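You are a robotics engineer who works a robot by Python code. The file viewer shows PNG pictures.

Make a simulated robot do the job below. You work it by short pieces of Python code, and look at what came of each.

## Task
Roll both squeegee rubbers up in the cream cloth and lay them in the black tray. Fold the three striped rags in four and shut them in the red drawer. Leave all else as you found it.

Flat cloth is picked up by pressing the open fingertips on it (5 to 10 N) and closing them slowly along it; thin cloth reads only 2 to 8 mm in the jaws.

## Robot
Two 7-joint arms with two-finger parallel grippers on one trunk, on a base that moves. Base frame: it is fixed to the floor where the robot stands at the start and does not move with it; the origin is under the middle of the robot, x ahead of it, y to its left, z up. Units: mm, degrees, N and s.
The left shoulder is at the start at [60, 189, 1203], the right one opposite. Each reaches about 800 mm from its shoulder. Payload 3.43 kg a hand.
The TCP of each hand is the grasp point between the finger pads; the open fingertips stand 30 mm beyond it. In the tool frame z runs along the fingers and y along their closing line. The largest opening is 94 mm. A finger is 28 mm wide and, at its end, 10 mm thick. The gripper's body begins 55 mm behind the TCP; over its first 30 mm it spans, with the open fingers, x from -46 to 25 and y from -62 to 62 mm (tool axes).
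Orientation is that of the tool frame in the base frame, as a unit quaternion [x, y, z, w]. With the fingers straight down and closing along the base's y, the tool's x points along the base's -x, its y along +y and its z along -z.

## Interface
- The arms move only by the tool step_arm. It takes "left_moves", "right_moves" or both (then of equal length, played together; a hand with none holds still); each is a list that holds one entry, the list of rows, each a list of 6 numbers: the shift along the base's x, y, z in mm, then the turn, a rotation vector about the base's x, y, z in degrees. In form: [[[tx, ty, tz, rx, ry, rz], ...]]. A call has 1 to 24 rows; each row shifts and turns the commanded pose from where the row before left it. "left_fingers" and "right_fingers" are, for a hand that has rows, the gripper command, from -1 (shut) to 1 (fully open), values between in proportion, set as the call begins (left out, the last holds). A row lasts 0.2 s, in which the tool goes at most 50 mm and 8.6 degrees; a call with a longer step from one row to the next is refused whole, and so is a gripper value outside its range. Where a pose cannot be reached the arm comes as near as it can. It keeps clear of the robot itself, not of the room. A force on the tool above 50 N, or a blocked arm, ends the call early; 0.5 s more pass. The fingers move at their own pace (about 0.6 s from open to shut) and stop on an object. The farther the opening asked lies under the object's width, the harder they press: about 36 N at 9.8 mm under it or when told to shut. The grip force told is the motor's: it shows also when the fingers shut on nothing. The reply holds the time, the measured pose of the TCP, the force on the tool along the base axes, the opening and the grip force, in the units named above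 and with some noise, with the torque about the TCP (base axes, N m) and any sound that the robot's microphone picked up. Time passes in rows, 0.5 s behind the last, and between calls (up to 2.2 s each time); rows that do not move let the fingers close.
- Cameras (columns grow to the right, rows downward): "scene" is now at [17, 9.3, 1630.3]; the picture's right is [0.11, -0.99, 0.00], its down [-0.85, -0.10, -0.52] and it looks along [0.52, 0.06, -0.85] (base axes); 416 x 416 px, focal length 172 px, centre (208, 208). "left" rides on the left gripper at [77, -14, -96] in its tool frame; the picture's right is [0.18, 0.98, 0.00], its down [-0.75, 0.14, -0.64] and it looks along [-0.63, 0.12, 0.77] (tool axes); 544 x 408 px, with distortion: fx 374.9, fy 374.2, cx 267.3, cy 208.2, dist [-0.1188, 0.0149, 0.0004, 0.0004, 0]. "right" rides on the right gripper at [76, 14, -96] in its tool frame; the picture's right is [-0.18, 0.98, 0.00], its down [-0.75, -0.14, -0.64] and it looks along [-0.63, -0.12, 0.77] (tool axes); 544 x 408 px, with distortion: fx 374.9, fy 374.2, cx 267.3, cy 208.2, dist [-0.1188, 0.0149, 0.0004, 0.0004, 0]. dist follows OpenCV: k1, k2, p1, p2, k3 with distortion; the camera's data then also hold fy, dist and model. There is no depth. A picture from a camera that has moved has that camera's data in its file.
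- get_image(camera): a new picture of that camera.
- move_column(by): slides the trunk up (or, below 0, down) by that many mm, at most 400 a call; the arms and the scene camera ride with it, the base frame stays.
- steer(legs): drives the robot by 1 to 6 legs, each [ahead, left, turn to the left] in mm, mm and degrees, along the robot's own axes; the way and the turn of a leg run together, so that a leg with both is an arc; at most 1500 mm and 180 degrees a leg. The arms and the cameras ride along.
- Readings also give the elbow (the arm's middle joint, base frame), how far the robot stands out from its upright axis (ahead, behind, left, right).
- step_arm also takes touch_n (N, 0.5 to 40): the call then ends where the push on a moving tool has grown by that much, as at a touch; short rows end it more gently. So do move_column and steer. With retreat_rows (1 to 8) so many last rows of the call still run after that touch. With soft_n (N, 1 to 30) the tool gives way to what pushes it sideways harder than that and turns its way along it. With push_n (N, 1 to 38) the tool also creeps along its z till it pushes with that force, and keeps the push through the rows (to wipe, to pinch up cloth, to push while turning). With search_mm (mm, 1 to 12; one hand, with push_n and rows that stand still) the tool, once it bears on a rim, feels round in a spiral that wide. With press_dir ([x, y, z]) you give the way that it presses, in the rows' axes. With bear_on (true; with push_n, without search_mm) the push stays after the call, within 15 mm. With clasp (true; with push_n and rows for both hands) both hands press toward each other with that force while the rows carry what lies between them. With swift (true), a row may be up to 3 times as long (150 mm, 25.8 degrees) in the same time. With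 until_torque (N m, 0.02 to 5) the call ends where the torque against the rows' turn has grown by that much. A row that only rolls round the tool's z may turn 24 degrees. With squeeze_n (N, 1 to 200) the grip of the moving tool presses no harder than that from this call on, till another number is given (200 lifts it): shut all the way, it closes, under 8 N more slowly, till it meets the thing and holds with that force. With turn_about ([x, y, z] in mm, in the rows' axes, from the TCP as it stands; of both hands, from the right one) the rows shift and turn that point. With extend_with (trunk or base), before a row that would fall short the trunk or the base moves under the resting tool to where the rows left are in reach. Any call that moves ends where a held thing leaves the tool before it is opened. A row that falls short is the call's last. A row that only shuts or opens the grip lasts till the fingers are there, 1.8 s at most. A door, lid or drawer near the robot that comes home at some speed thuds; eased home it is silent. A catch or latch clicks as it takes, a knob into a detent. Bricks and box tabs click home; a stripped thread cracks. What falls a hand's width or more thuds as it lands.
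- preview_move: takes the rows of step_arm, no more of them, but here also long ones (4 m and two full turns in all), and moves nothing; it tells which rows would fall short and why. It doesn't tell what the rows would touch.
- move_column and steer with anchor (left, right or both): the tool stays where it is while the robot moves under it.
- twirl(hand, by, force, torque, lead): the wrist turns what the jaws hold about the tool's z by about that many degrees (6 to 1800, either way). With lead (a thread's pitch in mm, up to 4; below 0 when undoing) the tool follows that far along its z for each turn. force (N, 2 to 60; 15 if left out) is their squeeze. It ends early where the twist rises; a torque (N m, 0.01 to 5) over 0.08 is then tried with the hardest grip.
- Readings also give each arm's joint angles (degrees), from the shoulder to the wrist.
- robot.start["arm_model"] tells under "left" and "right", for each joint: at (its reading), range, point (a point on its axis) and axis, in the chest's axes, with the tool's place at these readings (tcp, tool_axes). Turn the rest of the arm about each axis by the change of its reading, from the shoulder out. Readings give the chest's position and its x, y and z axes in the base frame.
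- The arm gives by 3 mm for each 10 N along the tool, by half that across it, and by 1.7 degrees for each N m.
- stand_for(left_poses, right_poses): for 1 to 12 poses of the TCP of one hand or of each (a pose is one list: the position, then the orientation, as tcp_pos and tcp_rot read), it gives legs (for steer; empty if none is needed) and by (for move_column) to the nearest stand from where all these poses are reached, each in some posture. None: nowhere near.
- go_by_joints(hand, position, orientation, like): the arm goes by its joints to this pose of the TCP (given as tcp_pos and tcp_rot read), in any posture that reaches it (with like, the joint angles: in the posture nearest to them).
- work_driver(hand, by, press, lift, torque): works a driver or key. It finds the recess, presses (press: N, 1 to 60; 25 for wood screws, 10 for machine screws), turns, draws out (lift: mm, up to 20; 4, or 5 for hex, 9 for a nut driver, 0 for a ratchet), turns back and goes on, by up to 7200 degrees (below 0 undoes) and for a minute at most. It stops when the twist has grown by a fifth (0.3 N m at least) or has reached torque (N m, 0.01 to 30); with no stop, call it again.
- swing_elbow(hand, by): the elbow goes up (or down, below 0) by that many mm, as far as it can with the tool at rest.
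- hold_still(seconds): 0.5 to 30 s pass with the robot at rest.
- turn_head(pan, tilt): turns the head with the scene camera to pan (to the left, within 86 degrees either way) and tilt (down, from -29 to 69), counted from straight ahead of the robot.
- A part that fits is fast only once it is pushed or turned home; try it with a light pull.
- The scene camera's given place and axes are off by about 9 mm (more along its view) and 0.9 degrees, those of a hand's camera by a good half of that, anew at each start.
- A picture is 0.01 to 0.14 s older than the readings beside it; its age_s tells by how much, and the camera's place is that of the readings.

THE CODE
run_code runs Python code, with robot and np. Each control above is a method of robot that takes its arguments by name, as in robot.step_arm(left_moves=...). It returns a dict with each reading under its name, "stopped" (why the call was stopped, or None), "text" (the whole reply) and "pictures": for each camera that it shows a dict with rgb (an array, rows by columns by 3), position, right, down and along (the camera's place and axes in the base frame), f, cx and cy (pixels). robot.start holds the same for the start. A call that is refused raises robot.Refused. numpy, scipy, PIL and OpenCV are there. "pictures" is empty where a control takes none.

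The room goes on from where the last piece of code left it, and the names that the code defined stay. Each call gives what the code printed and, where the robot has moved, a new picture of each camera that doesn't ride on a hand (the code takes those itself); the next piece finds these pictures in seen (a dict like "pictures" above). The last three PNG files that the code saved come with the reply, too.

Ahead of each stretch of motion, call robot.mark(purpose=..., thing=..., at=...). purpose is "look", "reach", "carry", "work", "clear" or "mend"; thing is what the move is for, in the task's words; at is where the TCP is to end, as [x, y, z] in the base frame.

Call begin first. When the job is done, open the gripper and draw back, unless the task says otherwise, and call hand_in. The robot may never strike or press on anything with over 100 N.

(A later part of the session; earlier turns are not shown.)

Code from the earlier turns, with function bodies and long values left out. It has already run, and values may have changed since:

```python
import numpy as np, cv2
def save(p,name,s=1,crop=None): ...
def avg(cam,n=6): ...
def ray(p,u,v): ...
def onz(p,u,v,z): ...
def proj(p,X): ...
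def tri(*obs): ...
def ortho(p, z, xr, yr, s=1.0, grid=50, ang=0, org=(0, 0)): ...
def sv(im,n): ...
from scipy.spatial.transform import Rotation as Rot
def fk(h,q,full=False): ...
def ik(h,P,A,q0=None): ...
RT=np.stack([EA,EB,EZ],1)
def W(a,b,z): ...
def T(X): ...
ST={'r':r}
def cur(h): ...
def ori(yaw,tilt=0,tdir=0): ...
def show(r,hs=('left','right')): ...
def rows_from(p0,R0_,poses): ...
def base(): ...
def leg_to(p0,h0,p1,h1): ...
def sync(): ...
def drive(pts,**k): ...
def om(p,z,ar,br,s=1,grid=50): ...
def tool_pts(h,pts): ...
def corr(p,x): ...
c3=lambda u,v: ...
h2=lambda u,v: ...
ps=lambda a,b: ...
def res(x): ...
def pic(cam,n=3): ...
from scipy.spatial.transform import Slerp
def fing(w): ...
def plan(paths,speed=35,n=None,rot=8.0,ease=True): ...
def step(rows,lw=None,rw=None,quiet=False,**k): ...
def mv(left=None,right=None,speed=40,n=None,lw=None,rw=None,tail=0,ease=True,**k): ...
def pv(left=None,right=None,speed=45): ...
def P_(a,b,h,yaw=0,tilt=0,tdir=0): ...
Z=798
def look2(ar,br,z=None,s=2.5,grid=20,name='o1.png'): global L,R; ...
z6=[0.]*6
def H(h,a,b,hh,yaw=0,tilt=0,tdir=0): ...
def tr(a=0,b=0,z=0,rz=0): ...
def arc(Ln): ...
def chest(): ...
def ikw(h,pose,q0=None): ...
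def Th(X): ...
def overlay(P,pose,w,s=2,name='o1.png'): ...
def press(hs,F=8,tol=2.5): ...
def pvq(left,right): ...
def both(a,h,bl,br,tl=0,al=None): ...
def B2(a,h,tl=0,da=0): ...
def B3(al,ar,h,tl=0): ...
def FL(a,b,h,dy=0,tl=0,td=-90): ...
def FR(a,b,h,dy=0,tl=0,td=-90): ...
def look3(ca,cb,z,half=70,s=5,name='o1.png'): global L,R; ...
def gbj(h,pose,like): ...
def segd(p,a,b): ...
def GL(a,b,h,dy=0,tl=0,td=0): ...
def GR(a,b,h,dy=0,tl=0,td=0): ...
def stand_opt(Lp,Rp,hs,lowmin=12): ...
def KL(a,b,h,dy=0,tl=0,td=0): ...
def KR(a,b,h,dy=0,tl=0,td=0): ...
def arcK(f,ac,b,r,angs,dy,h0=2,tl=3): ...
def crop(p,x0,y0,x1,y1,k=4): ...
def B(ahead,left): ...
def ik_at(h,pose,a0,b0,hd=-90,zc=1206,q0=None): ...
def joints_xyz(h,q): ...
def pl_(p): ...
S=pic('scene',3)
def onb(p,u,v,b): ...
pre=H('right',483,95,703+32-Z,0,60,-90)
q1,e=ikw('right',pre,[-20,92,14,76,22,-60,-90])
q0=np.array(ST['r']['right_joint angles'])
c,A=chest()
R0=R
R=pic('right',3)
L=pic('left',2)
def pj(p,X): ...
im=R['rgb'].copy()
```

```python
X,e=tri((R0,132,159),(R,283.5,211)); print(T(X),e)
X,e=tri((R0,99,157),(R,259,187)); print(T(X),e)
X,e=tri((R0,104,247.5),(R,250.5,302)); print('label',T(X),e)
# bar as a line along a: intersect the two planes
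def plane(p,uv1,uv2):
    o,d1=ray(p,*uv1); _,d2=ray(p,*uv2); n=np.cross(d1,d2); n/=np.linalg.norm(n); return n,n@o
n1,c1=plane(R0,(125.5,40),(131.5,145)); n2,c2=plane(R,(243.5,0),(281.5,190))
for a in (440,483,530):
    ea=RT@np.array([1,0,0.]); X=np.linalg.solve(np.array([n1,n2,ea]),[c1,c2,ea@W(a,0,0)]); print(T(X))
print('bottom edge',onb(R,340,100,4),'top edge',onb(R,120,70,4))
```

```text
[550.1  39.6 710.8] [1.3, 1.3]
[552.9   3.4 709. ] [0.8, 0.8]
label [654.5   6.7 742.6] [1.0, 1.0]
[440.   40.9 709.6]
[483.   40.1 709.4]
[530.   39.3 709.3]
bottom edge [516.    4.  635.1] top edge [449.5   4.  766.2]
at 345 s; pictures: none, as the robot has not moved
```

```python
g=H('right',483,25.5,701-Z,0,60,-90)
robot.mark(purpose='reach',thing='red drawer handle',at=g[0].tolist())
mv(right=[H('right',483,60,721-Z,0,60,-90),g],speed=22,rw=34,tail=1)
R=pic('right',2); sv(R['rgb'],'r0.png')
if abs(np.array(ST['r']['right_force'])).max()<6:
    step({'right':[z6]*2},rw=0,squeeze_n=200)
R=pic('right',2); sv(R['rgb'],'r.png')
print(robot.preview_move(right_moves=[[tr(0.3,20,0)]*15])['text'])
```

```text
t 346.4 stopped: None
  right T [484.   50.9 716.3] F [-1.2  3.2  0.6] w 33.9 g 0.1 q [-18.8, 100.2, 13.3, 56.7, 20.9, -50.6, -94.2]
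  > right joints allow a turn about the tool's z of: [270.0, -70.0]
  > stops so far: 2
t 347.2 stopped: None
  right T [483.6  51.6 715.7] F [0.3 4.  0.5] w 11.7 g 35.9 q [-18.7, 100.1, 13.4, 56.8, 20.4, -50.6, -93.9]
  > right joints allow a turn about the tool's z of: [270.0, -70.0]
  > stops so far: 2
right hand would fall short: row 13, 14, 15 (row 13: the arm would meet the robot's body; short by 9.0 mm and 0.0 degrees; the last pose is in reach with the trunk moved by 50.0 mm; with extend_with the robot looks for a place from which the rows are in reach)
at 347 s; pictures: scene, r0.png, r.png
```

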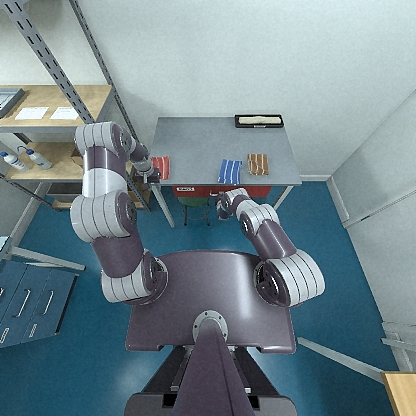

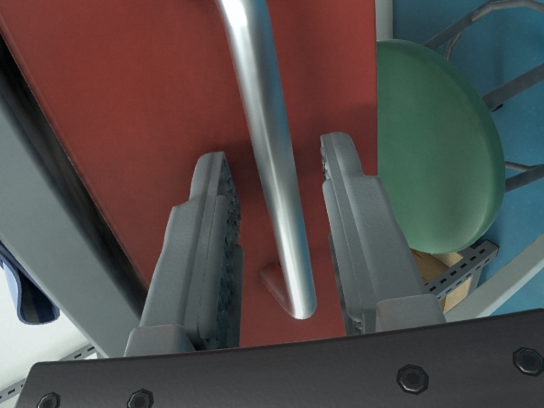

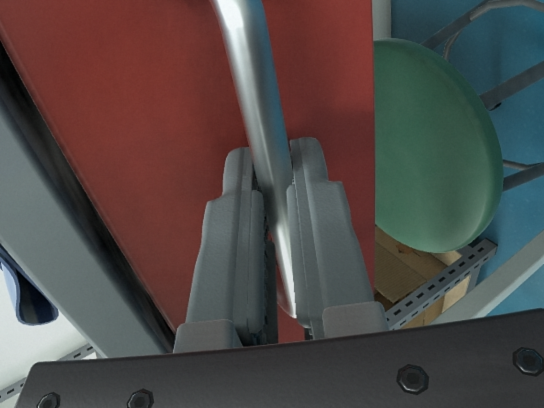

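```python
robot.mark(purpose='work',thing='red drawer',at=(cur('right')[0]+RT@np.array([4,235,0])).tolist())
ds=[3,5,7,10,14,18,20,20,20,20,20,20,18,15,12,8,5]
print(sum(ds))
step({'right':[tr(0.016*d,d,0) for d in ds]},soft_n=10)
L=pic('left',2); R=pic('right',2); S=pic('scene',3)
sv(np.hstack([L['rgb'],R['rgb']]),'lr.png'); sv(crop(S,140,140,300,260,6),'c.png')
```

```text
235
t 351.0 stopped: None
  right T [482.6 280.5 717.2] F [-11.  -11.9   3.5] w 11.7 g 35.9 q [-44.2, 91.4, 37.1, 79.6, 37.1, -82.0, -71.0]
  > right joints allow a turn about the tool's z of: [240.0, -100.0]
  > stops so far: 2
at 351 s; pictures: scene, lr.png, c.png
```

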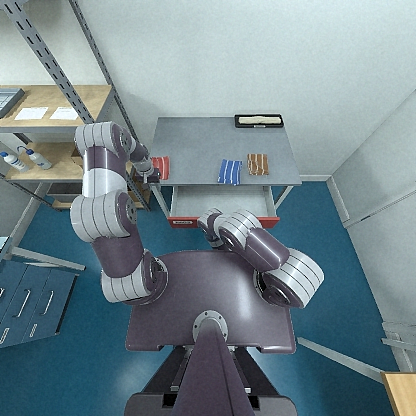

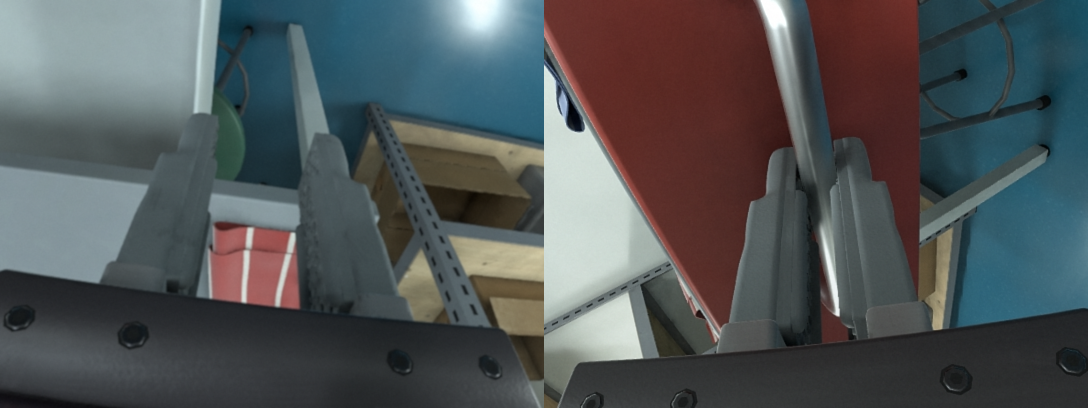

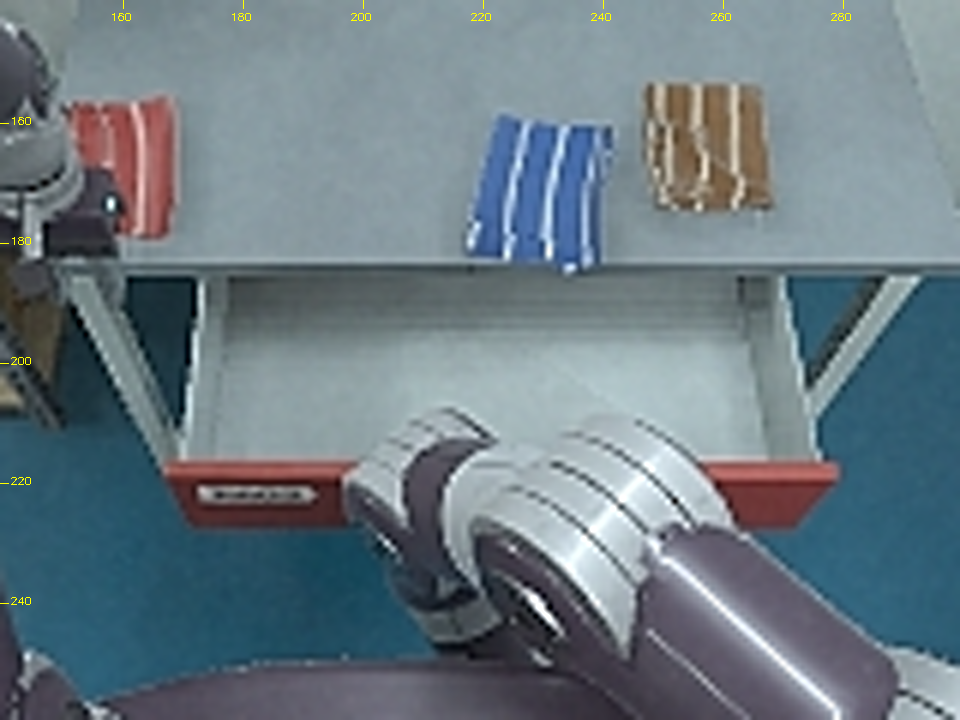

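```python
p0,R0_=cur('right'); bar_t=np.array([0,0,13.]); barp=p0+R0_.apply(bar_t)
def hp(db,dt,da=0):
    Rr=Rot.from_rotvec((RT@np.array([1,0,0.]))*np.radians(dt))*R0_
    return (barp+RT@np.array([da,db,0.])-Rr.apply(bar_t),Rr)
print(RT.T@hp(0,10)[1].apply([0,0,1.]))
for db,dt in [(55,10),(55,14),(65,14)]:
    pv(right=[hp(db/2,dt/2),hp(db,dt)],speed=8)
for nm,uv,z in [('front top outer L',(167,218.6),767),('front top inner L',(167.5,216.5),767),('front inner R',(278.5,216.5),767),('side L',(170,215),755),('side R',(275.5,215),755),('floor L',(174.5,215),645),('floor R',(268.5,215),645),('floor L2',(177.5,187),645),('floor R2',(262.5,187),645)]:
    print(nm,T(onz(S,*uv,z)))
```

```text
[ 0.  -0.8 -0.6]
8 every row is in reach
8 every row is in reach
9 every row is in reach
front top outer L [792.5 234.1 767. ]
front top inner L [791.2 221.3 767. ]
front inner R [176.1 221.5 767. ]
side L [781.3 206.3 755. ]
side R [185.9 206.5 755. ]
floor L [780.7 153.5 645. ]
floor R [183.6 153.7 645. ]
floor L2 [780.3 -62.6 645. ]
floor R2 [190.4 -61.3 645. ]
at 351 s; pictures: scene
```

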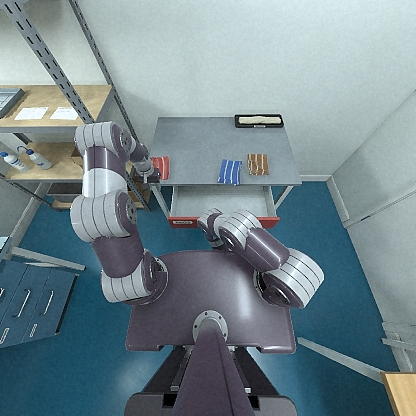

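```python
e_=hp(58,10,-3)
robot.mark(purpose='work',thing='red drawer',at=e_[0].tolist())
mv(right=[hp(29,5,-1.8),e_],speed=8,touch_n=14)
S=pic('scene',3); R=pic('right',2); sv(crop(S,140,140,300,260,6),'c.png'); sv(R['rgb'],'r.png')
```

```text
t 354.3 stopped: stopped in row 9 (right hand): the arm was blocked (forearm on the robot's body); the commanded pose is now the measured one
  right T [482.4 329.9 719.5] F [-3.9  1.2  0.4] w 11.7 g 36.4 q [-52.5, 86.6, 40.6, 86.7, 39.3, -76.3, -63.3]
  > right hand out of reach, approached as far as the arm can: row 9 (row 9: the arm would meet the robot's body; short by 3.0 mm and 1.0 degrees)
  > right joints allow a turn about the tool's z of: [10.0, -110.0]
  > the right forearm leant on something, up to 29 N
  > stops so far: 3
  > stopped in row 9 (right hand): the arm was blocked (forearm on the robot's body); the commanded pose is now the measured one
at 354 s; pictures: scene, c.png, r.png
```

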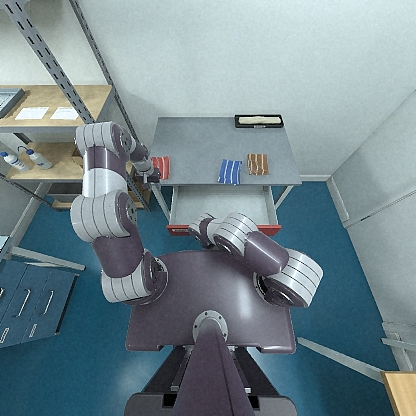

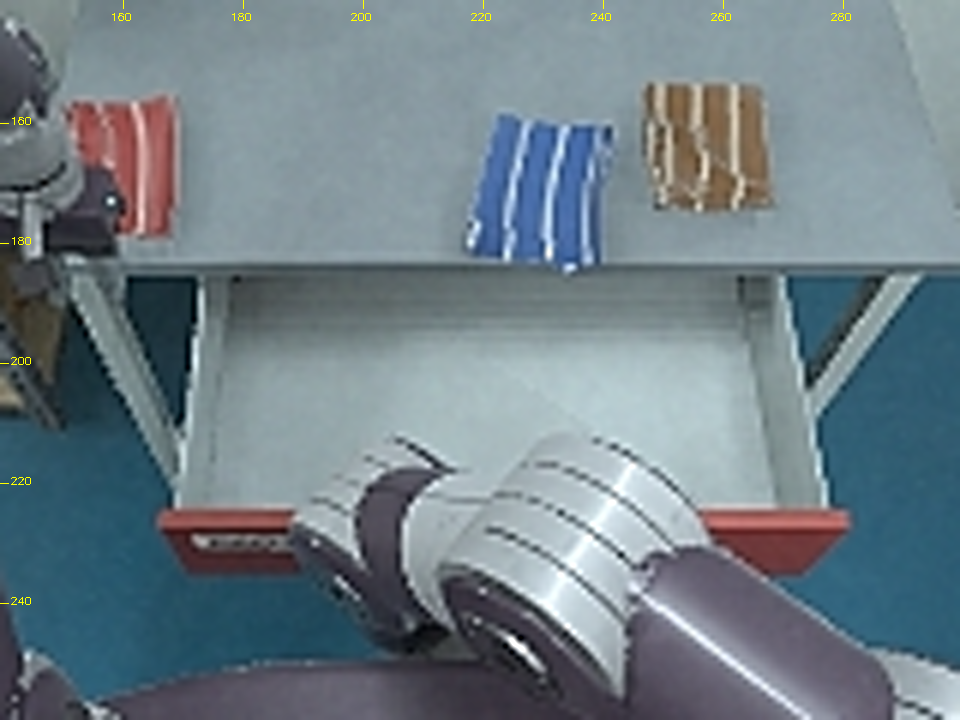

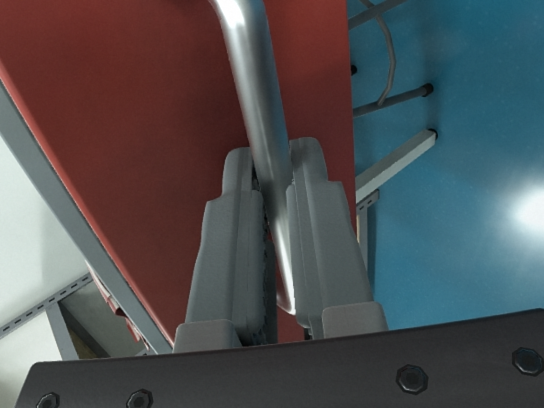

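```python
qn=np.array(ST['r']['right_joint angles']); J=joints_xyz('right',qn); print('now',J[3],J[4],J[5])
p0,R0_=cur('right'); tip=T(p0+R0_.apply([0,0,30.])); ax=RT.T@R0_.apply([0,0,1.]); print(tip,ax,np.degrees(np.arccos(-ax[2])))
tl0=np.degrees(np.arccos(-ax[2]))
def wp(s,tl,dz=0,db=0):
    t=tip-ax*s; return H('right',t[0],t[1]+db,t[2]+dz-Z,0,tl,-90)
way=[wp(8,tl0-5),wp(18,tl0-11),wp(30,tl0-18,2),wp(40,tl0-28,35),wp(40,tl0-36,85,-10)]
q=qn
for w in way:
    q,e=ikw('right',w,q); J=joints_xyz('right',q); print(T(w[0]+w[1].apply([0,0,30.])),q,round(e,1),J[3],J[4],J[5])
pv(right=way,speed=25)
preB=H('right',291,46,130,0)
q1,e=ikw('right',preB,[5,60,8,70,0,45,-95]); print(q1,e)
c,A=chest()
for f in np.linspace(0,1,7):
    qq=q+(q1-q)*f; P,Am=fk('right',qq); J=joints_xyz('right',qq); print(T(c+A@(P+Am@[0,0,30.])), RT.T@(A@Am[:,2]),J[3],J[5])
```

```text
now [ 219.1   20.  -113.5] [ 207.4    4.6 -204.7] [ 145.1  -76.7 -357.5]
[482.7 306.3 701. ] [ 0.  -0.8 -0.6] 51.89650736711396
[482.6 312.6 705.9] [-50.7  82.3  40.6  90.9  36.2 -72.1 -63.1] 0.0 [230.4  20.9 -93.5] [ 218.1    5.9 -184.7] [ 153.4  -73.5 -337.5]
[482.5 320.5 712.1] [-47.9  77.5  40.6  95.8  31.5 -67.7 -63.5] 0.0 [245.1  17.3 -70.5] [ 232.     2.8 -161.7] [ 163.2  -73.5 -314.3]
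[482.4 329.9 721.5] [-44.5  72.1  40.  101.3  26.1 -61.8 -64.2] 0.0 [261.8  10.3 -42.4] [ 248.6   -2.7 -133.7] [ 176.5  -73.6 -287.4]
[482.3 337.8 760.7] [-38.4  60.5  37.2 112.2  18.8 -50.7 -66.6] 0.0 [286.1  -8.7  23.5] [276.  -16.7 -68.8] [ 204.4  -73.6 -228.4]
[482.3 327.8 810.7] [-31.8  49.   31.1 120.5  14.4 -35.  -71.4] 0.0 [297.8 -40.6  98.4] [299.7 -39.4   5.2] [ 245.2  -73.4 -167.2]
8 every row is in reach
[  7.8  64.8   2.8  60.1   0.   52.4 -98.2] 5.1207005302960016e-05
[482.3 327.8 810.7] [-0.  -0.3 -1. ] [297.8 -40.6  98.4] [ 245.2  -73.4 -167.2]
[490.5 273.7 800.2] [ 0.  -0.2 -1. ] [317.7 -67.2  98.7] [ 313.4  -69.2 -174. ]
[483.7 214.8 803.2] [ 0.  -0.2 -1. ] [334.1 -96.5  98.7] [ 384.1  -79.5 -168.8]
[459.3 156.9 818.7] [ 0.  -0.1 -1. ] [ 346.7 -128.    98.6] [ 452.3 -105.5 -151.8]
[417.2 105.7 845.6] [ 0.  -0.1 -1. ] [ 355.2 -161.3   98.3] [ 512.7 -146.3 -123.9]
[359.7  67.2 882.6] [ 0. -0. -1.] [ 359.3 -195.8   97.7] [ 560.6 -199.9  -86.2]
[291.   46.1 928. ] [-0. -0. -1.] [ 358.9 -230.7   97. ] [ 592.3 -262.6  -40.4]
at 354 s; pictures: scene
```

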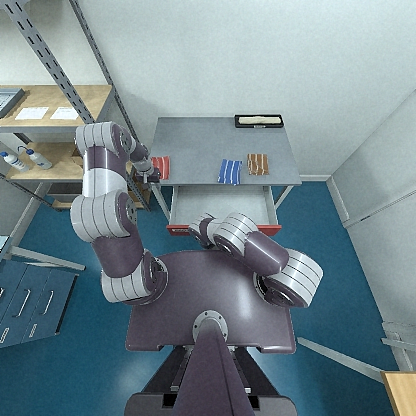

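```python
way=[wp(8,tl0-5),wp(18,tl0-11),wp(30,tl0-18,2),wp(40,tl0-28,35),wp(40,tl0-36,100,-15)]
robot.mark(purpose='clear',thing='red drawer handle',at=way[-1][0].tolist())
step({'right':[z6]},rw=27)
r=mv(right=way,speed=28)
if not r['stopped']:
    preB=H('right',291,52,110,0)
    q1,e=ikw('right',preB,[5,60,8,70,0,45,-95]); print(q1,e)
    robot.mark(purpose='reach',thing='brown striped rag',at=W(255,-195,Z+30).tolist())
    gbj('right',preB,q1.tolist())
L=pic('left',2); R=pic('right',2); S=pic('scene',3)
sv(np.hstack([L['rgb'],R['rgb']]),'lr.png'); sv(crop(S,140,140,300,260,6),'c.png')
```

```text
t 354.8 stopped: None
  right T [483.3 329.9 719.9] F [-1.3  2.8  0.6] w 26.7 g 0.0 q [-52.7, 86.5, 40.6, 86.8, 39.4, -76.2, -63.2]
  > right joints allow a turn about the tool's z of: [10.0, -110.0]
  > stops so far: 3
t 357.0 stopped: None
  right T [482.1 331.2 854.7] F [-0.8  0.8 -0.3] w 26.7 g 0.1 q [-31.3, 45.2, 31.4, 122.1, 15.1, -33.4, -72.4]
  > right joints allow a turn about the tool's z of: [250.0, -100.0]
  > stops so far: 3
[  7.9  65.4   4.1  61.2   0.   49.2 -98.3] 4.00953548271761e-05
t 359.6 stopped: None
  right T [291.1  52.3 937.7] F [-0.4 -0.   0. ] w 26.7 g 0.1 q [8.0, 66.6, -0.1, 65.4, 0.1, 48.0, -98.3]
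  > stops so far: 3
at 360 s; pictures: scene, lr.png, c.png
```

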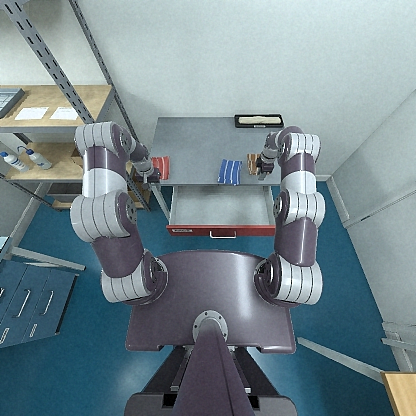

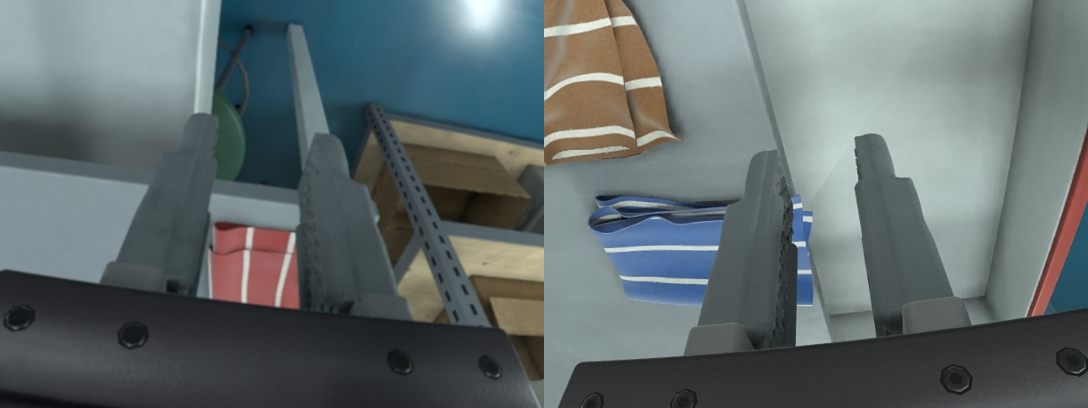

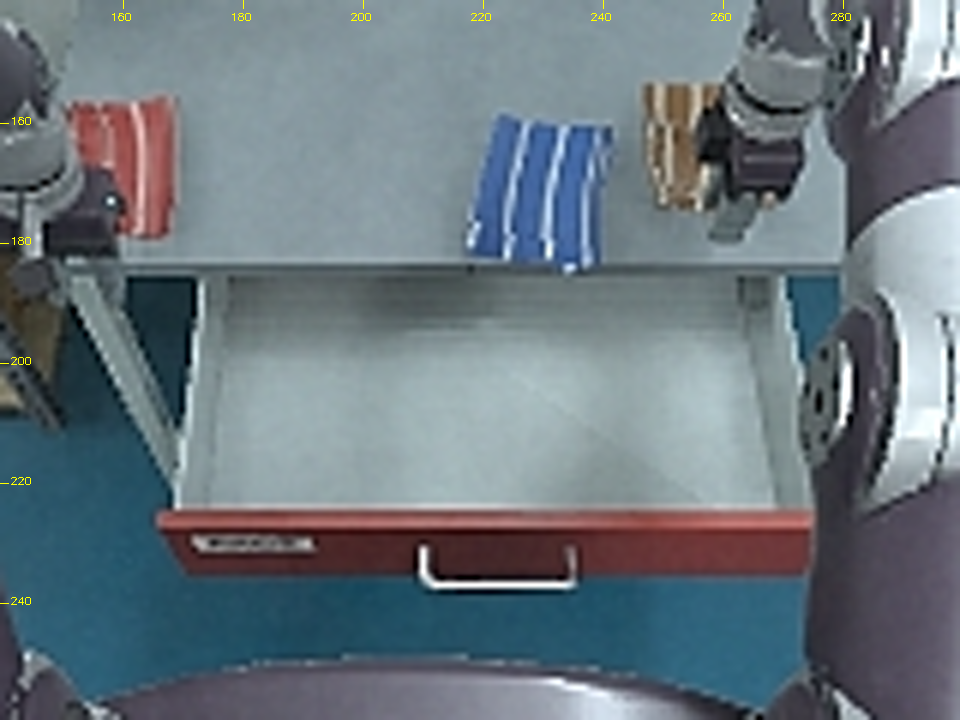

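```python
sv(crop(R,270,0,544,340,3),'c.png')
def ona(p,u,v,a):
    o,d=ray(p,u,v); o_=T(o); d_=RT.T@d; return o_+d_*(a-o_[0])/d_[0]
print(T(R['position']))
print('corner, a=781',ona(R,443,297,781),' a=775',ona(R,443,297,775))
for z in (640,645,650,660): print(z,T(onz(R,443,297,z)),T(onz(R,486,30,z)),T(onz(S,175.3,222,z)),T(onz(S,268.5,222,z)),T(onz(L,195,60,z)))
print('S front',T(onz(S,200,224.6,767)),T(onz(S,200,227,767)), 'bar',T(onz(S,222,237,709)))
```

```text
[ 211.5   62.1 1026.4]
corner, a=781 [781.  266.1 638.2]  a=775 [775.  264.  642.3]
640 [778.3 265.2 640. ] [336.  264.1 640. ] [772.2 199.9 640. ] [189.4 199.9 640. ] [756.8  71.4 640. ]
645 [771.  262.6 645. ] [334.4 261.5 645. ] [771.1 202.1 645. ] [191.2 202.  645. ] [757.5  73.1 645. ]
650 [763.7 259.9 650. ] [332.8 258.9 650. ] [770.  204.2 650. ] [193.1 204.2 650. ] [758.2  74.9 650. ]
660 [749.  254.7 660. ] [329.6 253.7 660. ] [767.9 208.5 660. ] [196.8 208.5 660. ] [759.6  78.4 660. ]
S front [609.1 270.  767. ] [608.8 284.  767. ] bar [488.  320.5 709. ]
at 360 s; pictures: c.png
```

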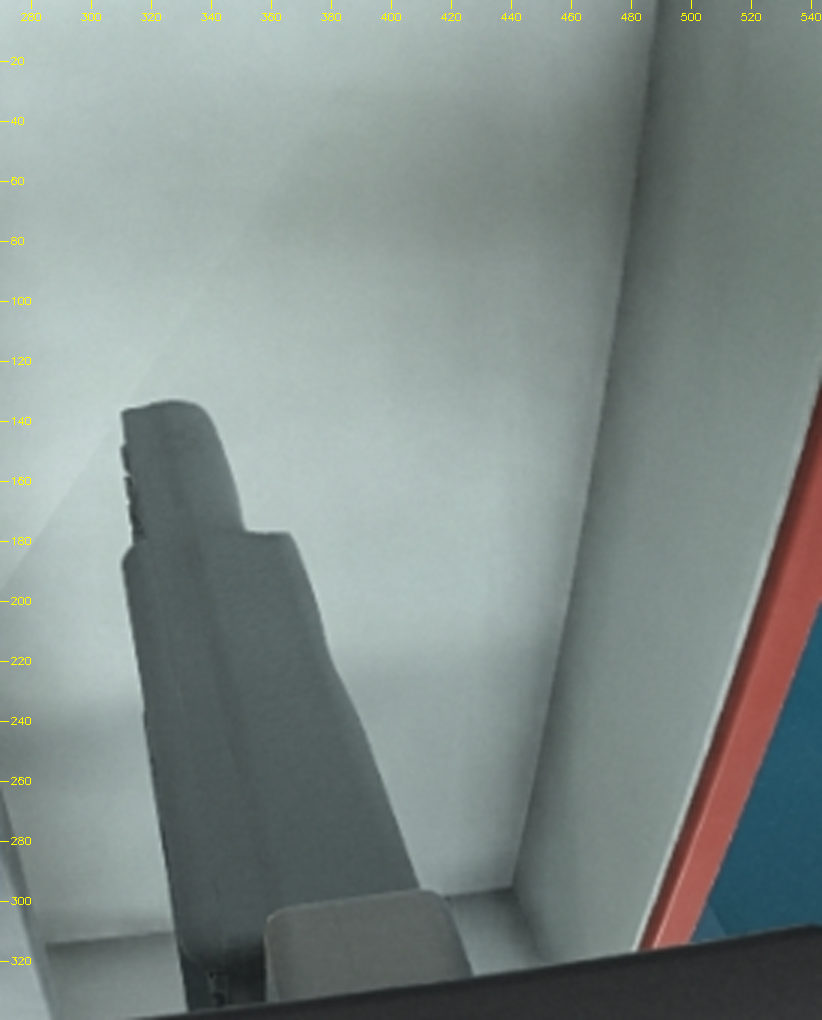

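```python
robot.mark(purpose='reach',thing='folded striped rags',at=W(255,-190,Z+140).tolist())
drive([(520,397,-90)])
L=pic('left',3); R=pic('right',3); S=pic('scene',3)
sv(np.hstack([L['rgb'],R['rgb']]),'lr.png')
sv(np.hstack([om(L,Z+5,(740,960),(-230,20),2.3,20),om(R,Z+5,(150,370),(-270,-20),2.3,20)]),'o1.png')
sv(crop(S,110,130,330,290,4),'c.png')
```

```text
t 362.1 stopped: None
  left T [786.4 -93.2 960.7] F [0.3 0.3 0.7] w 34.2 g 0.1 q [10.8, 36.9, 27.8, 80.1, -0.2, 35.1, -10.8]
  right T [ 252.5 -183.6  938.2] F [-0.4 -0.1 -0.5] w 26.7 g 0.0 q [7.9, 66.6, -0.2, 65.3, 0.1, 48.1, -98.3]
  > stops so far: 3
base [520.1 405.3   0. ] -90.4
at 362 s; pictures: scene, lr.png, o1.png, c.png
```

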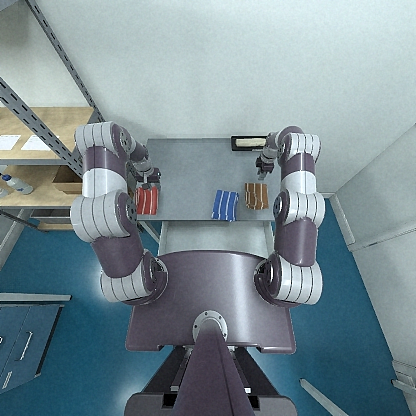

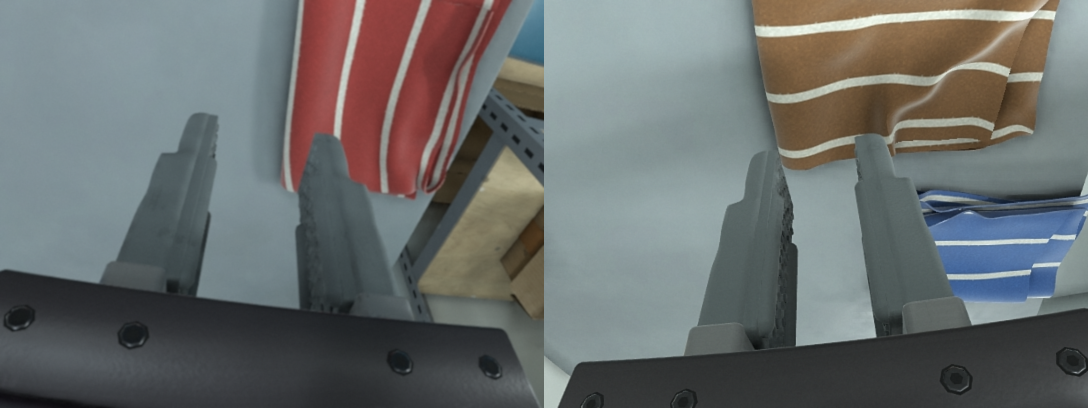

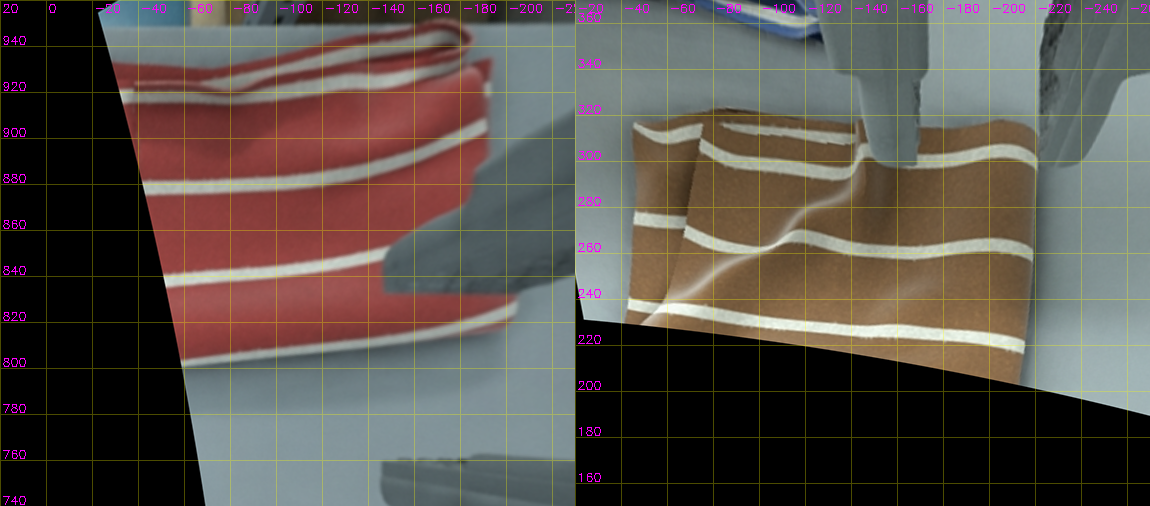

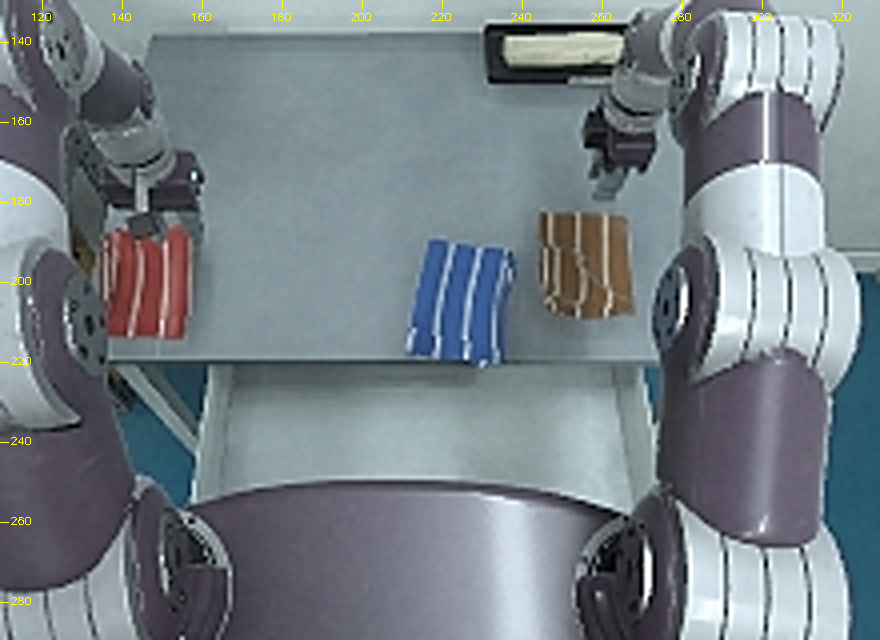

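```python
gl=KL(821,-106,2,7,5,7); gr=FR(255,-203,2,-4,5,86)
pv(left=[KL(821,-106,30,7,5,7),gl],right=[FR(255,-203,30,-4,5,86),gr])
print(ikw('left',gl),ikw('right',gr))
ZF=645-Z
def DK(h,a,b,hf,tl,td=0,dy=0): return H(h,a,b,ZF+hf,-90+dy,tl,td)
# track the joints along the planned carry
def track(h,way,n=4):
    q=np.array(ST['r'][h+'_joint angles']); prev=cur(h)
    for w in way:
        sl=Slerp([0,1],Rot.concatenate([prev[1],w[1]]))
        for f in np.linspace(0,1,n+1)[1:]:
            q,e=ikw(h,(prev[0]+(w[0]-prev[0])*f,sl(f)),q)
        J=joints_xyz(h,q); print(T(w[0]+w[1].apply([0,0,30.])),q,round(e,1),'el',J[3],'wr',J[5]); prev=w
wayL=[gl,KL(850,-100,60,5,12,0),KL(850,-90,135,3,22,0),KL(800,30,135,0,28,0),KL(755,135,120,0,30,0),DK('left',750,135,125,30),DK('left',720,135,60,30),DK('left',660,135,8,30)]
track('left',wayL)
wayR=[gr,FR(255,-170,70,-4,5,86),FR(270,-130,170,-20,12,20),FR(400,0,170,-60,25,0),DK('right',560,135,320,30),DK('right',570,135,160,30),DK('right',530,135,80,30),DK('right',440,135,8,30)]
track('right',wayR)
```

```text
4 right hand would fall short: row 2, 3 (row 2: joint 6 at its end (1 is at the shoulder); short by 12.0 mm and 1.0 degrees; no clear posture reaches the last pose from here; it does with the base 100.0 mm ahead and 0.0 to the left; it does with the tool turned by [-14.0, -5.0, 0.0] degrees about the base axes; with extend_with the robot looks for a place from which the rows are in reach)
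(array([ 12.3,  59.7,  27.6,  63.8, -10.3,  28.8,   4.2]), np.float64(7.336680187654057e-05)) (array([  7.2,  95.8, -12.3,  43.7,  -0.4,  55. , -93.4]), np.float64(11.086881912422037))
[ 821.  -106.   802.6] [ 12.3  59.7  27.7  63.7 -10.3  28.8   4.2] 0.0 el [348.7 251.3  53.6] wr [ 506.2  285.7 -166.3]
[ 850.  -100.   860.6] [ 12.6  48.6  30.5  70.  -23.6  30.3  13.3] 0.0 el [333.  249.3 101.8] wr [ 497.6  286.1 -112.6]
[850.  -90.  935.6] [  7.8  35.4  33.7  76.7 -37.6  37.4  26.6] 0.0 el [308.5 222.3 154.5] wr [487.7 246.8 -49.6]
[800.   30.  935.6] [ -2.7  12.5  54.4  95.2 -57.7  33.6  56.4] 0.0 el [251.8 178.9 186.2] wr [368.3 173.6 -60.3]
[755.  135.  920.6] [-18.2  -2.1  70.3 106.  -62.6  32.2  79.8] 0.0 el [204.8 139.7 186.1] wr [263.8 120.7 -79.5]
[750.  135.  772.6] [-19.5  26.4  88.6  68.5 -76.1  29.   96.9] 0.0 el [246.6 121.5  44.6] wr [ 264.2  115.7 -227.5]
[720.  135.  707.6] [-26.5  47.3  82.6  54.5 -70.4  28.2  98.4] 0.0 el [251.8  91.7 -20.1] wr [ 264.6   85.7 -292.5]
[660.  135.  655.6] [-38.3  67.1  67.   47.5 -53.7  29.   92.8] 0.0 el [243.7  42.1 -73.1] wr [ 265.2   25.7 -344.5]
[ 255. -203.  800.] [  7.2  95.8 -12.3  43.7  -0.4  55.  -93.4] 11.1 el [ 375.4 -229.3  -31.7] wr [ 610.1 -258.7 -167.4]
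[ 255. -170.  868.] [  7.6  79.4 -11.2  64.5  -0.5  52.2 -93.8] 0.0 el [ 371.7 -231.4   56.9] wr [ 592.3 -260.8 -100.7]
[ 270. -130.  968.] [ 11.7  60.2 -10.8  84.2  12.6  53.4 -90.3] 0.0 el [ 333.3 -246.4  156.4] wr [ 548.5 -290.7   -5.1]
[400.   0. 968.] [  4.3  38.6   1.5 122.   53.5  31.6 -84.3] 0.0 el [ 284.9 -206.6  224.1] wr [ 401.2 -215.2  -22.3]
[560. 135. 965.] [-29.1  23.8  20.6 135.2 118.1  29.8 -89.4] 0.0 el [232.8 -92.4 235. ] wr [265.1 -74.4 -35.1]
[570. 135. 805.] [ -31.1   50.9   36.2  109.   138.6   40.4 -111.7] 0.0 el [300.9 -43.   74.4] wr [ 265.5  -64.4 -195.1]
[530. 135. 725.] [ -22.2   66.4   38.6   96.2  136.5   42.3 -120.1] 0.0 el [326.6 -79.7 -10.4] wr [ 265.9 -104.4 -275.1]
[440. 135. 653.] [   1.4   82.1   36.6   83.9  122.5   36.3 -130.5] 0.0 el [ 338.2 -196.4  -84. ] wr [ 266.8 -194.4 -347.2]
at 362 s; pictures: scene
```

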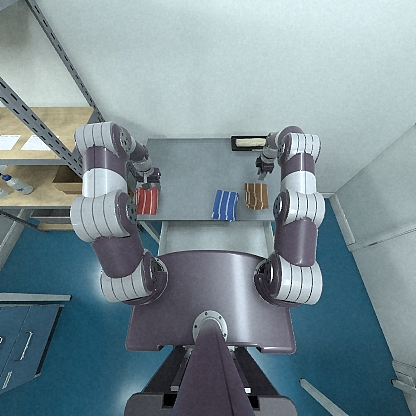

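```python
robot.mark(purpose='reach',thing='brown and red folded rags',at=gr[0].tolist())
drive([(520,374,-90)])
pv(left=[KL(821,-106,34,7,5,7),gl],right=[FR(255,-203,34,-4,5,86),gr])
mv(left=[KL(820,-106,34,7,5,7)],right=[FR(255,-204,34,-4,5,86)],speed=36,lw=42,rw=42)
look3((820,-106),(255,-200),Z+6,half=70,s=4)
```

```text
t 363.6 stopped: None
  left T [ 789.9 -123.8  960.5] F [0.3 0.1 0.6] w 34.2 g 0.0 q [10.8, 36.9, 27.8, 80.1, -0.2, 35.1, -10.8]
  right T [ 256.9 -217.8  937.6] F [-0.6 -0.1 -0.1] w 26.7 g 0.0 q [7.9, 66.6, -0.2, 65.4, 0.1, 48.1, -98.3]
  > stops so far: 3
base [518.4 368.    0. ] -89.9
4 every row is in reach
t 365.4 stopped: None
  left T [ 817.4 -105.5  864.5] F [0.5 0.2 0.6] w 42.2 g 0.1 q [12.7, 48.2, 32.5, 74.7, -11.4, 24.3, 4.4]
  right T [ 253.9 -206.9  861.8] F [-0.3 -0.3 -0.2] w 41.8 g 0.0 q [8.2, 79.3, -0.3, 54.9, -0.5, 50.7, -94.1]
  > left joints allow a turn about the tool's z of: [180.0, -170.0]
  > right joints allow a turn about the tool's z of: [260.0, -70.0]
  > stops so far: 3
at 365 s; pictures: scene, lr.png, o1.png
```

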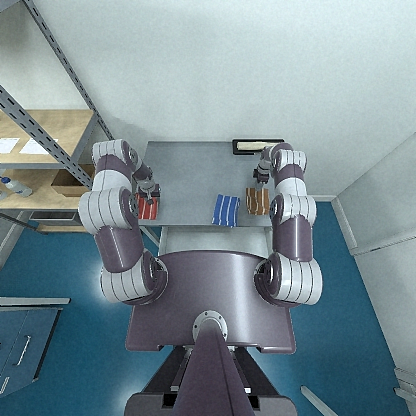

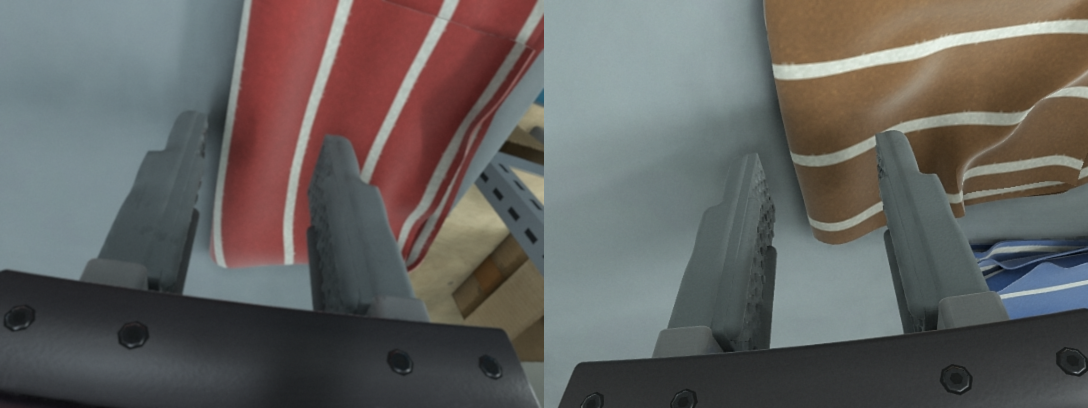

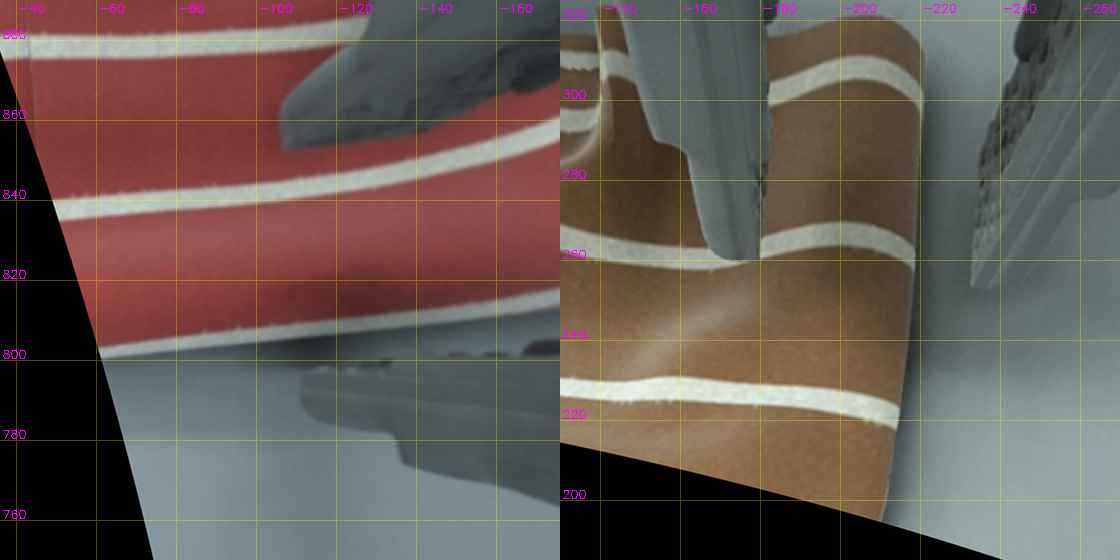

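```python
gl=KL(822,-106,1.5,7,5,7); gr=FR(255,-201.5,1.5,-4,5,86)
robot.mark(purpose='reach',thing='brown and red folded rags',at=gr[0].tolist())
mv(left=[KL(822,-106,16,7,5,7),gl],right=[FR(255,-202,16,-4,5,86),gr],speed=12,tail=1)
press(['left','right'],F=7.5)
L0=pic('left',1); R0=pic('right',1); sv(np.hstack([L0['rgb'],R0['rgb']]),'lr0.png')
f=[ST['r'][h+'_force'][2] for h in ('left','right')]
if min(f)>4 and max(f)<12:
    robot.mark(purpose='work',thing='brown and red folded rags',at=cur('right')[0].tolist())
    step({'left':[z6]*6,'right':[z6]*6},lw=0,rw=0,squeeze_n=7)
look3((820,-106),(255,-200),Z+6,half=90,s=3)
```

```text
t 366.8 stopped: None
  left T [ 819.3 -106.4  833.1] F [ 0.  -0.2  3.1] w 42.2 g 0.0 q [12.7, 53.8, 32.5, 70.6, -13.1, 22.8, 6.6]
  right T [ 255.2 -203.6  830.3] F [-0.5  0.4  1.6] w 41.6 g 0.1 q [8.1, 84.5, -0.4, 50.6, -0.5, 50.3, -93.6]
  > left joints allow a turn about the tool's z of: [180.0, -160.0]
  > right joints allow a turn about the tool's z of: [260.0, -80.0]
  > stops so far: 3
t 367.2 stopped: None
  left T [ 819.4 -106.3  833.1] F [ 0.4 -0.4  5.8] w 42.2 g 0.0 q [12.7, 54.0, 32.4, 70.5, -12.9, 22.8, 6.3]
  right T [ 255.2 -203.6  830.2] F [0.1 1.2 4.6] w 41.4 g 0.0 q [8.1, 84.6, -0.5, 50.5, -0.5, 50.2, -93.6]
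  > left joints allow a turn about the tool's z of: [180.0, -160.0]
  > right joints allow a turn about the tool's z of: [260.0, -80.0]
  > stops so far: 3
t 367.7 stopped: None
  left T [ 819.5 -106.3  833. ] F [0.5 0.2 8.7] w 42.2 g 0.1 q [12.8, 54.1, 32.3, 70.3, -12.6, 22.9, 6.0]
  right T [ 255.2 -203.6  830.1] F [-0.   2.1  7.4] w 41.3 g 0.0 q [8.1, 84.8, -0.5, 50.3, -0.5, 50.2, -93.6]
  > left joints allow a turn about the tool's z of: [180.0, -160.0]
  > right joints allow a turn about the tool's z of: [260.0, -80.0]
  > stops so far: 3
t 370.9 stopped: None
  left T [ 819.5 -106.1  832.6] F [-0.3  0.3  8.2] w 13.0 g 5.8 q [12.5, 54.0, 32.6, 70.3, -14.3, 23.0, 7.9]
  right T [ 254.7 -204.4  830.2] F [ 0.5 -1.3  6.2] w 15.5 g 5.3 q [8.1, 84.8, -0.5, 50.2, -0.5, 50.5, -93.7]
  > left joints allow a turn about the tool's z of: [180.0, -160.0]
  > right joints allow a turn about the tool's z of: [260.0, -80.0]
  > stops so far: 3
at 371 s; pictures: scene, lr0.png, lr.png, o1.png
```

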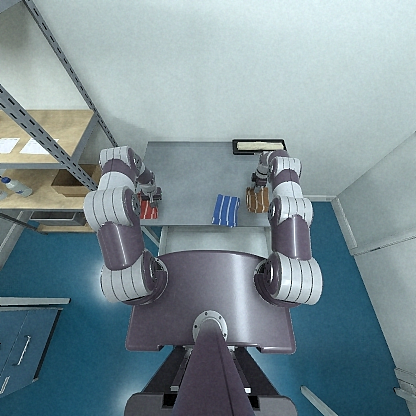

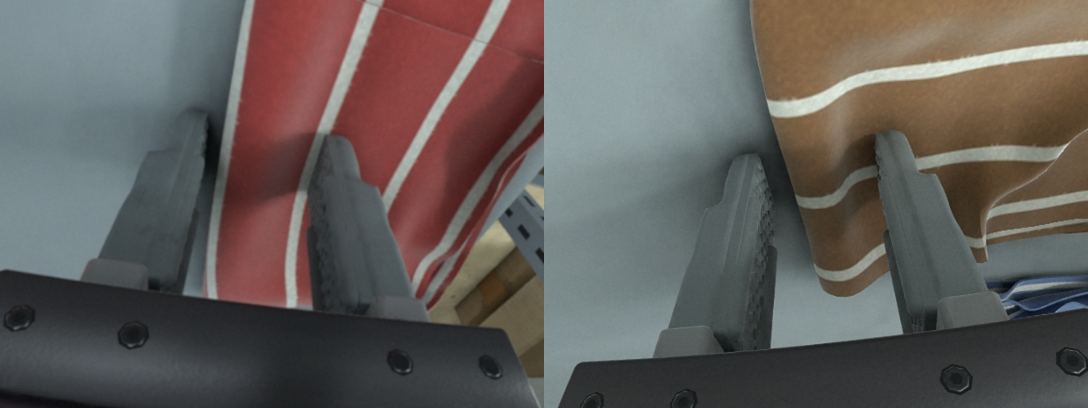

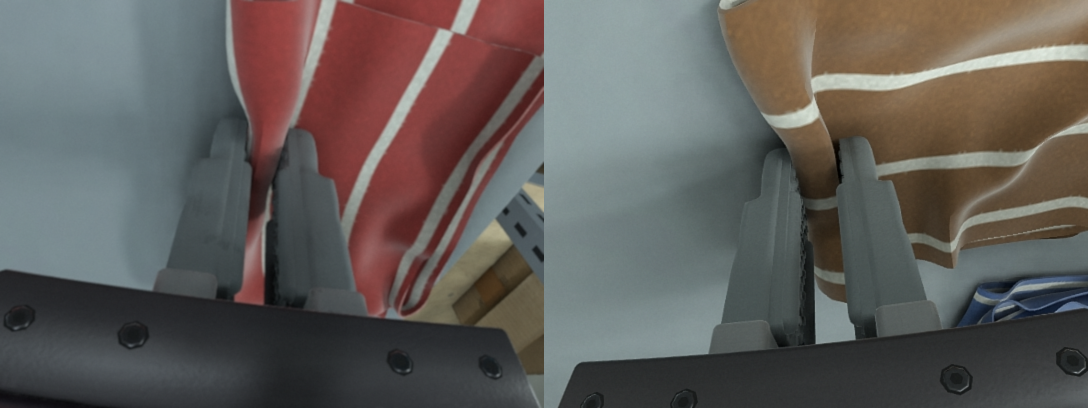

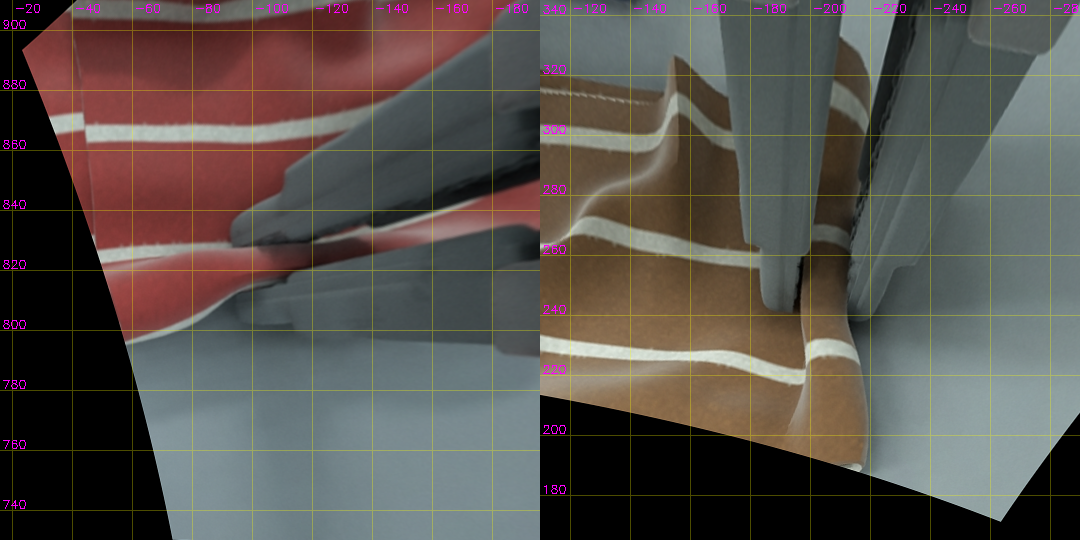

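```python
def RB(a,b,h,yaw,tl): return H('right',a,b,h,yaw,tl,90+yaw)
way=[RB(255,-200,8,-4,5),RB(256,-190,40,-4,6),RB(260,-160,110,-8,9),RB(275,-110,178,-22,14),RB(320,-40,182,-45,20)]
pv(right=way)
robot.mark(purpose='carry',thing='brown folded rag',at=DK('right',440,115,8,30)[0].tolist())
mv(right=way,speed=30,squeeze_n=20)
L=pic('left',1); R=pic('right',2); S=pic('scene',3)
sv(np.hstack([L['rgb'],R['rgb']]),'lr.png'); sv(crop(S,170,150,310,270,6),'c.png')
```

```text
9 right hand would fall short: row 5 (row 5: joint 6 at its end (1 is at the shoulder); short by 15.0 mm and 3.0 degrees; another posture of the arm reaches the last pose; with extend_with the robot looks for a place from which the rows are in reach)
t 372.9 stopped: None
  right T [ 268.3 -126.7  991.4] F [-0.1 -0.3 -0.9] w 12.3 g 18.7 q [9.0, 50.4, 5.1, 81.4, 2.7, 55.2, -82.0]
  > right hand out of reach, approached as far as the arm can: row 7 (row 7: joint 3, 6 at its end (1 is at the shoulder); short by 9.0 mm and 2.0 degrees)
  > right joints allow a turn about the tool's z of: [250.0, -90.0]
  > stops so far: 3
at 373 s; pictures: scene, lr.png, c.png
```

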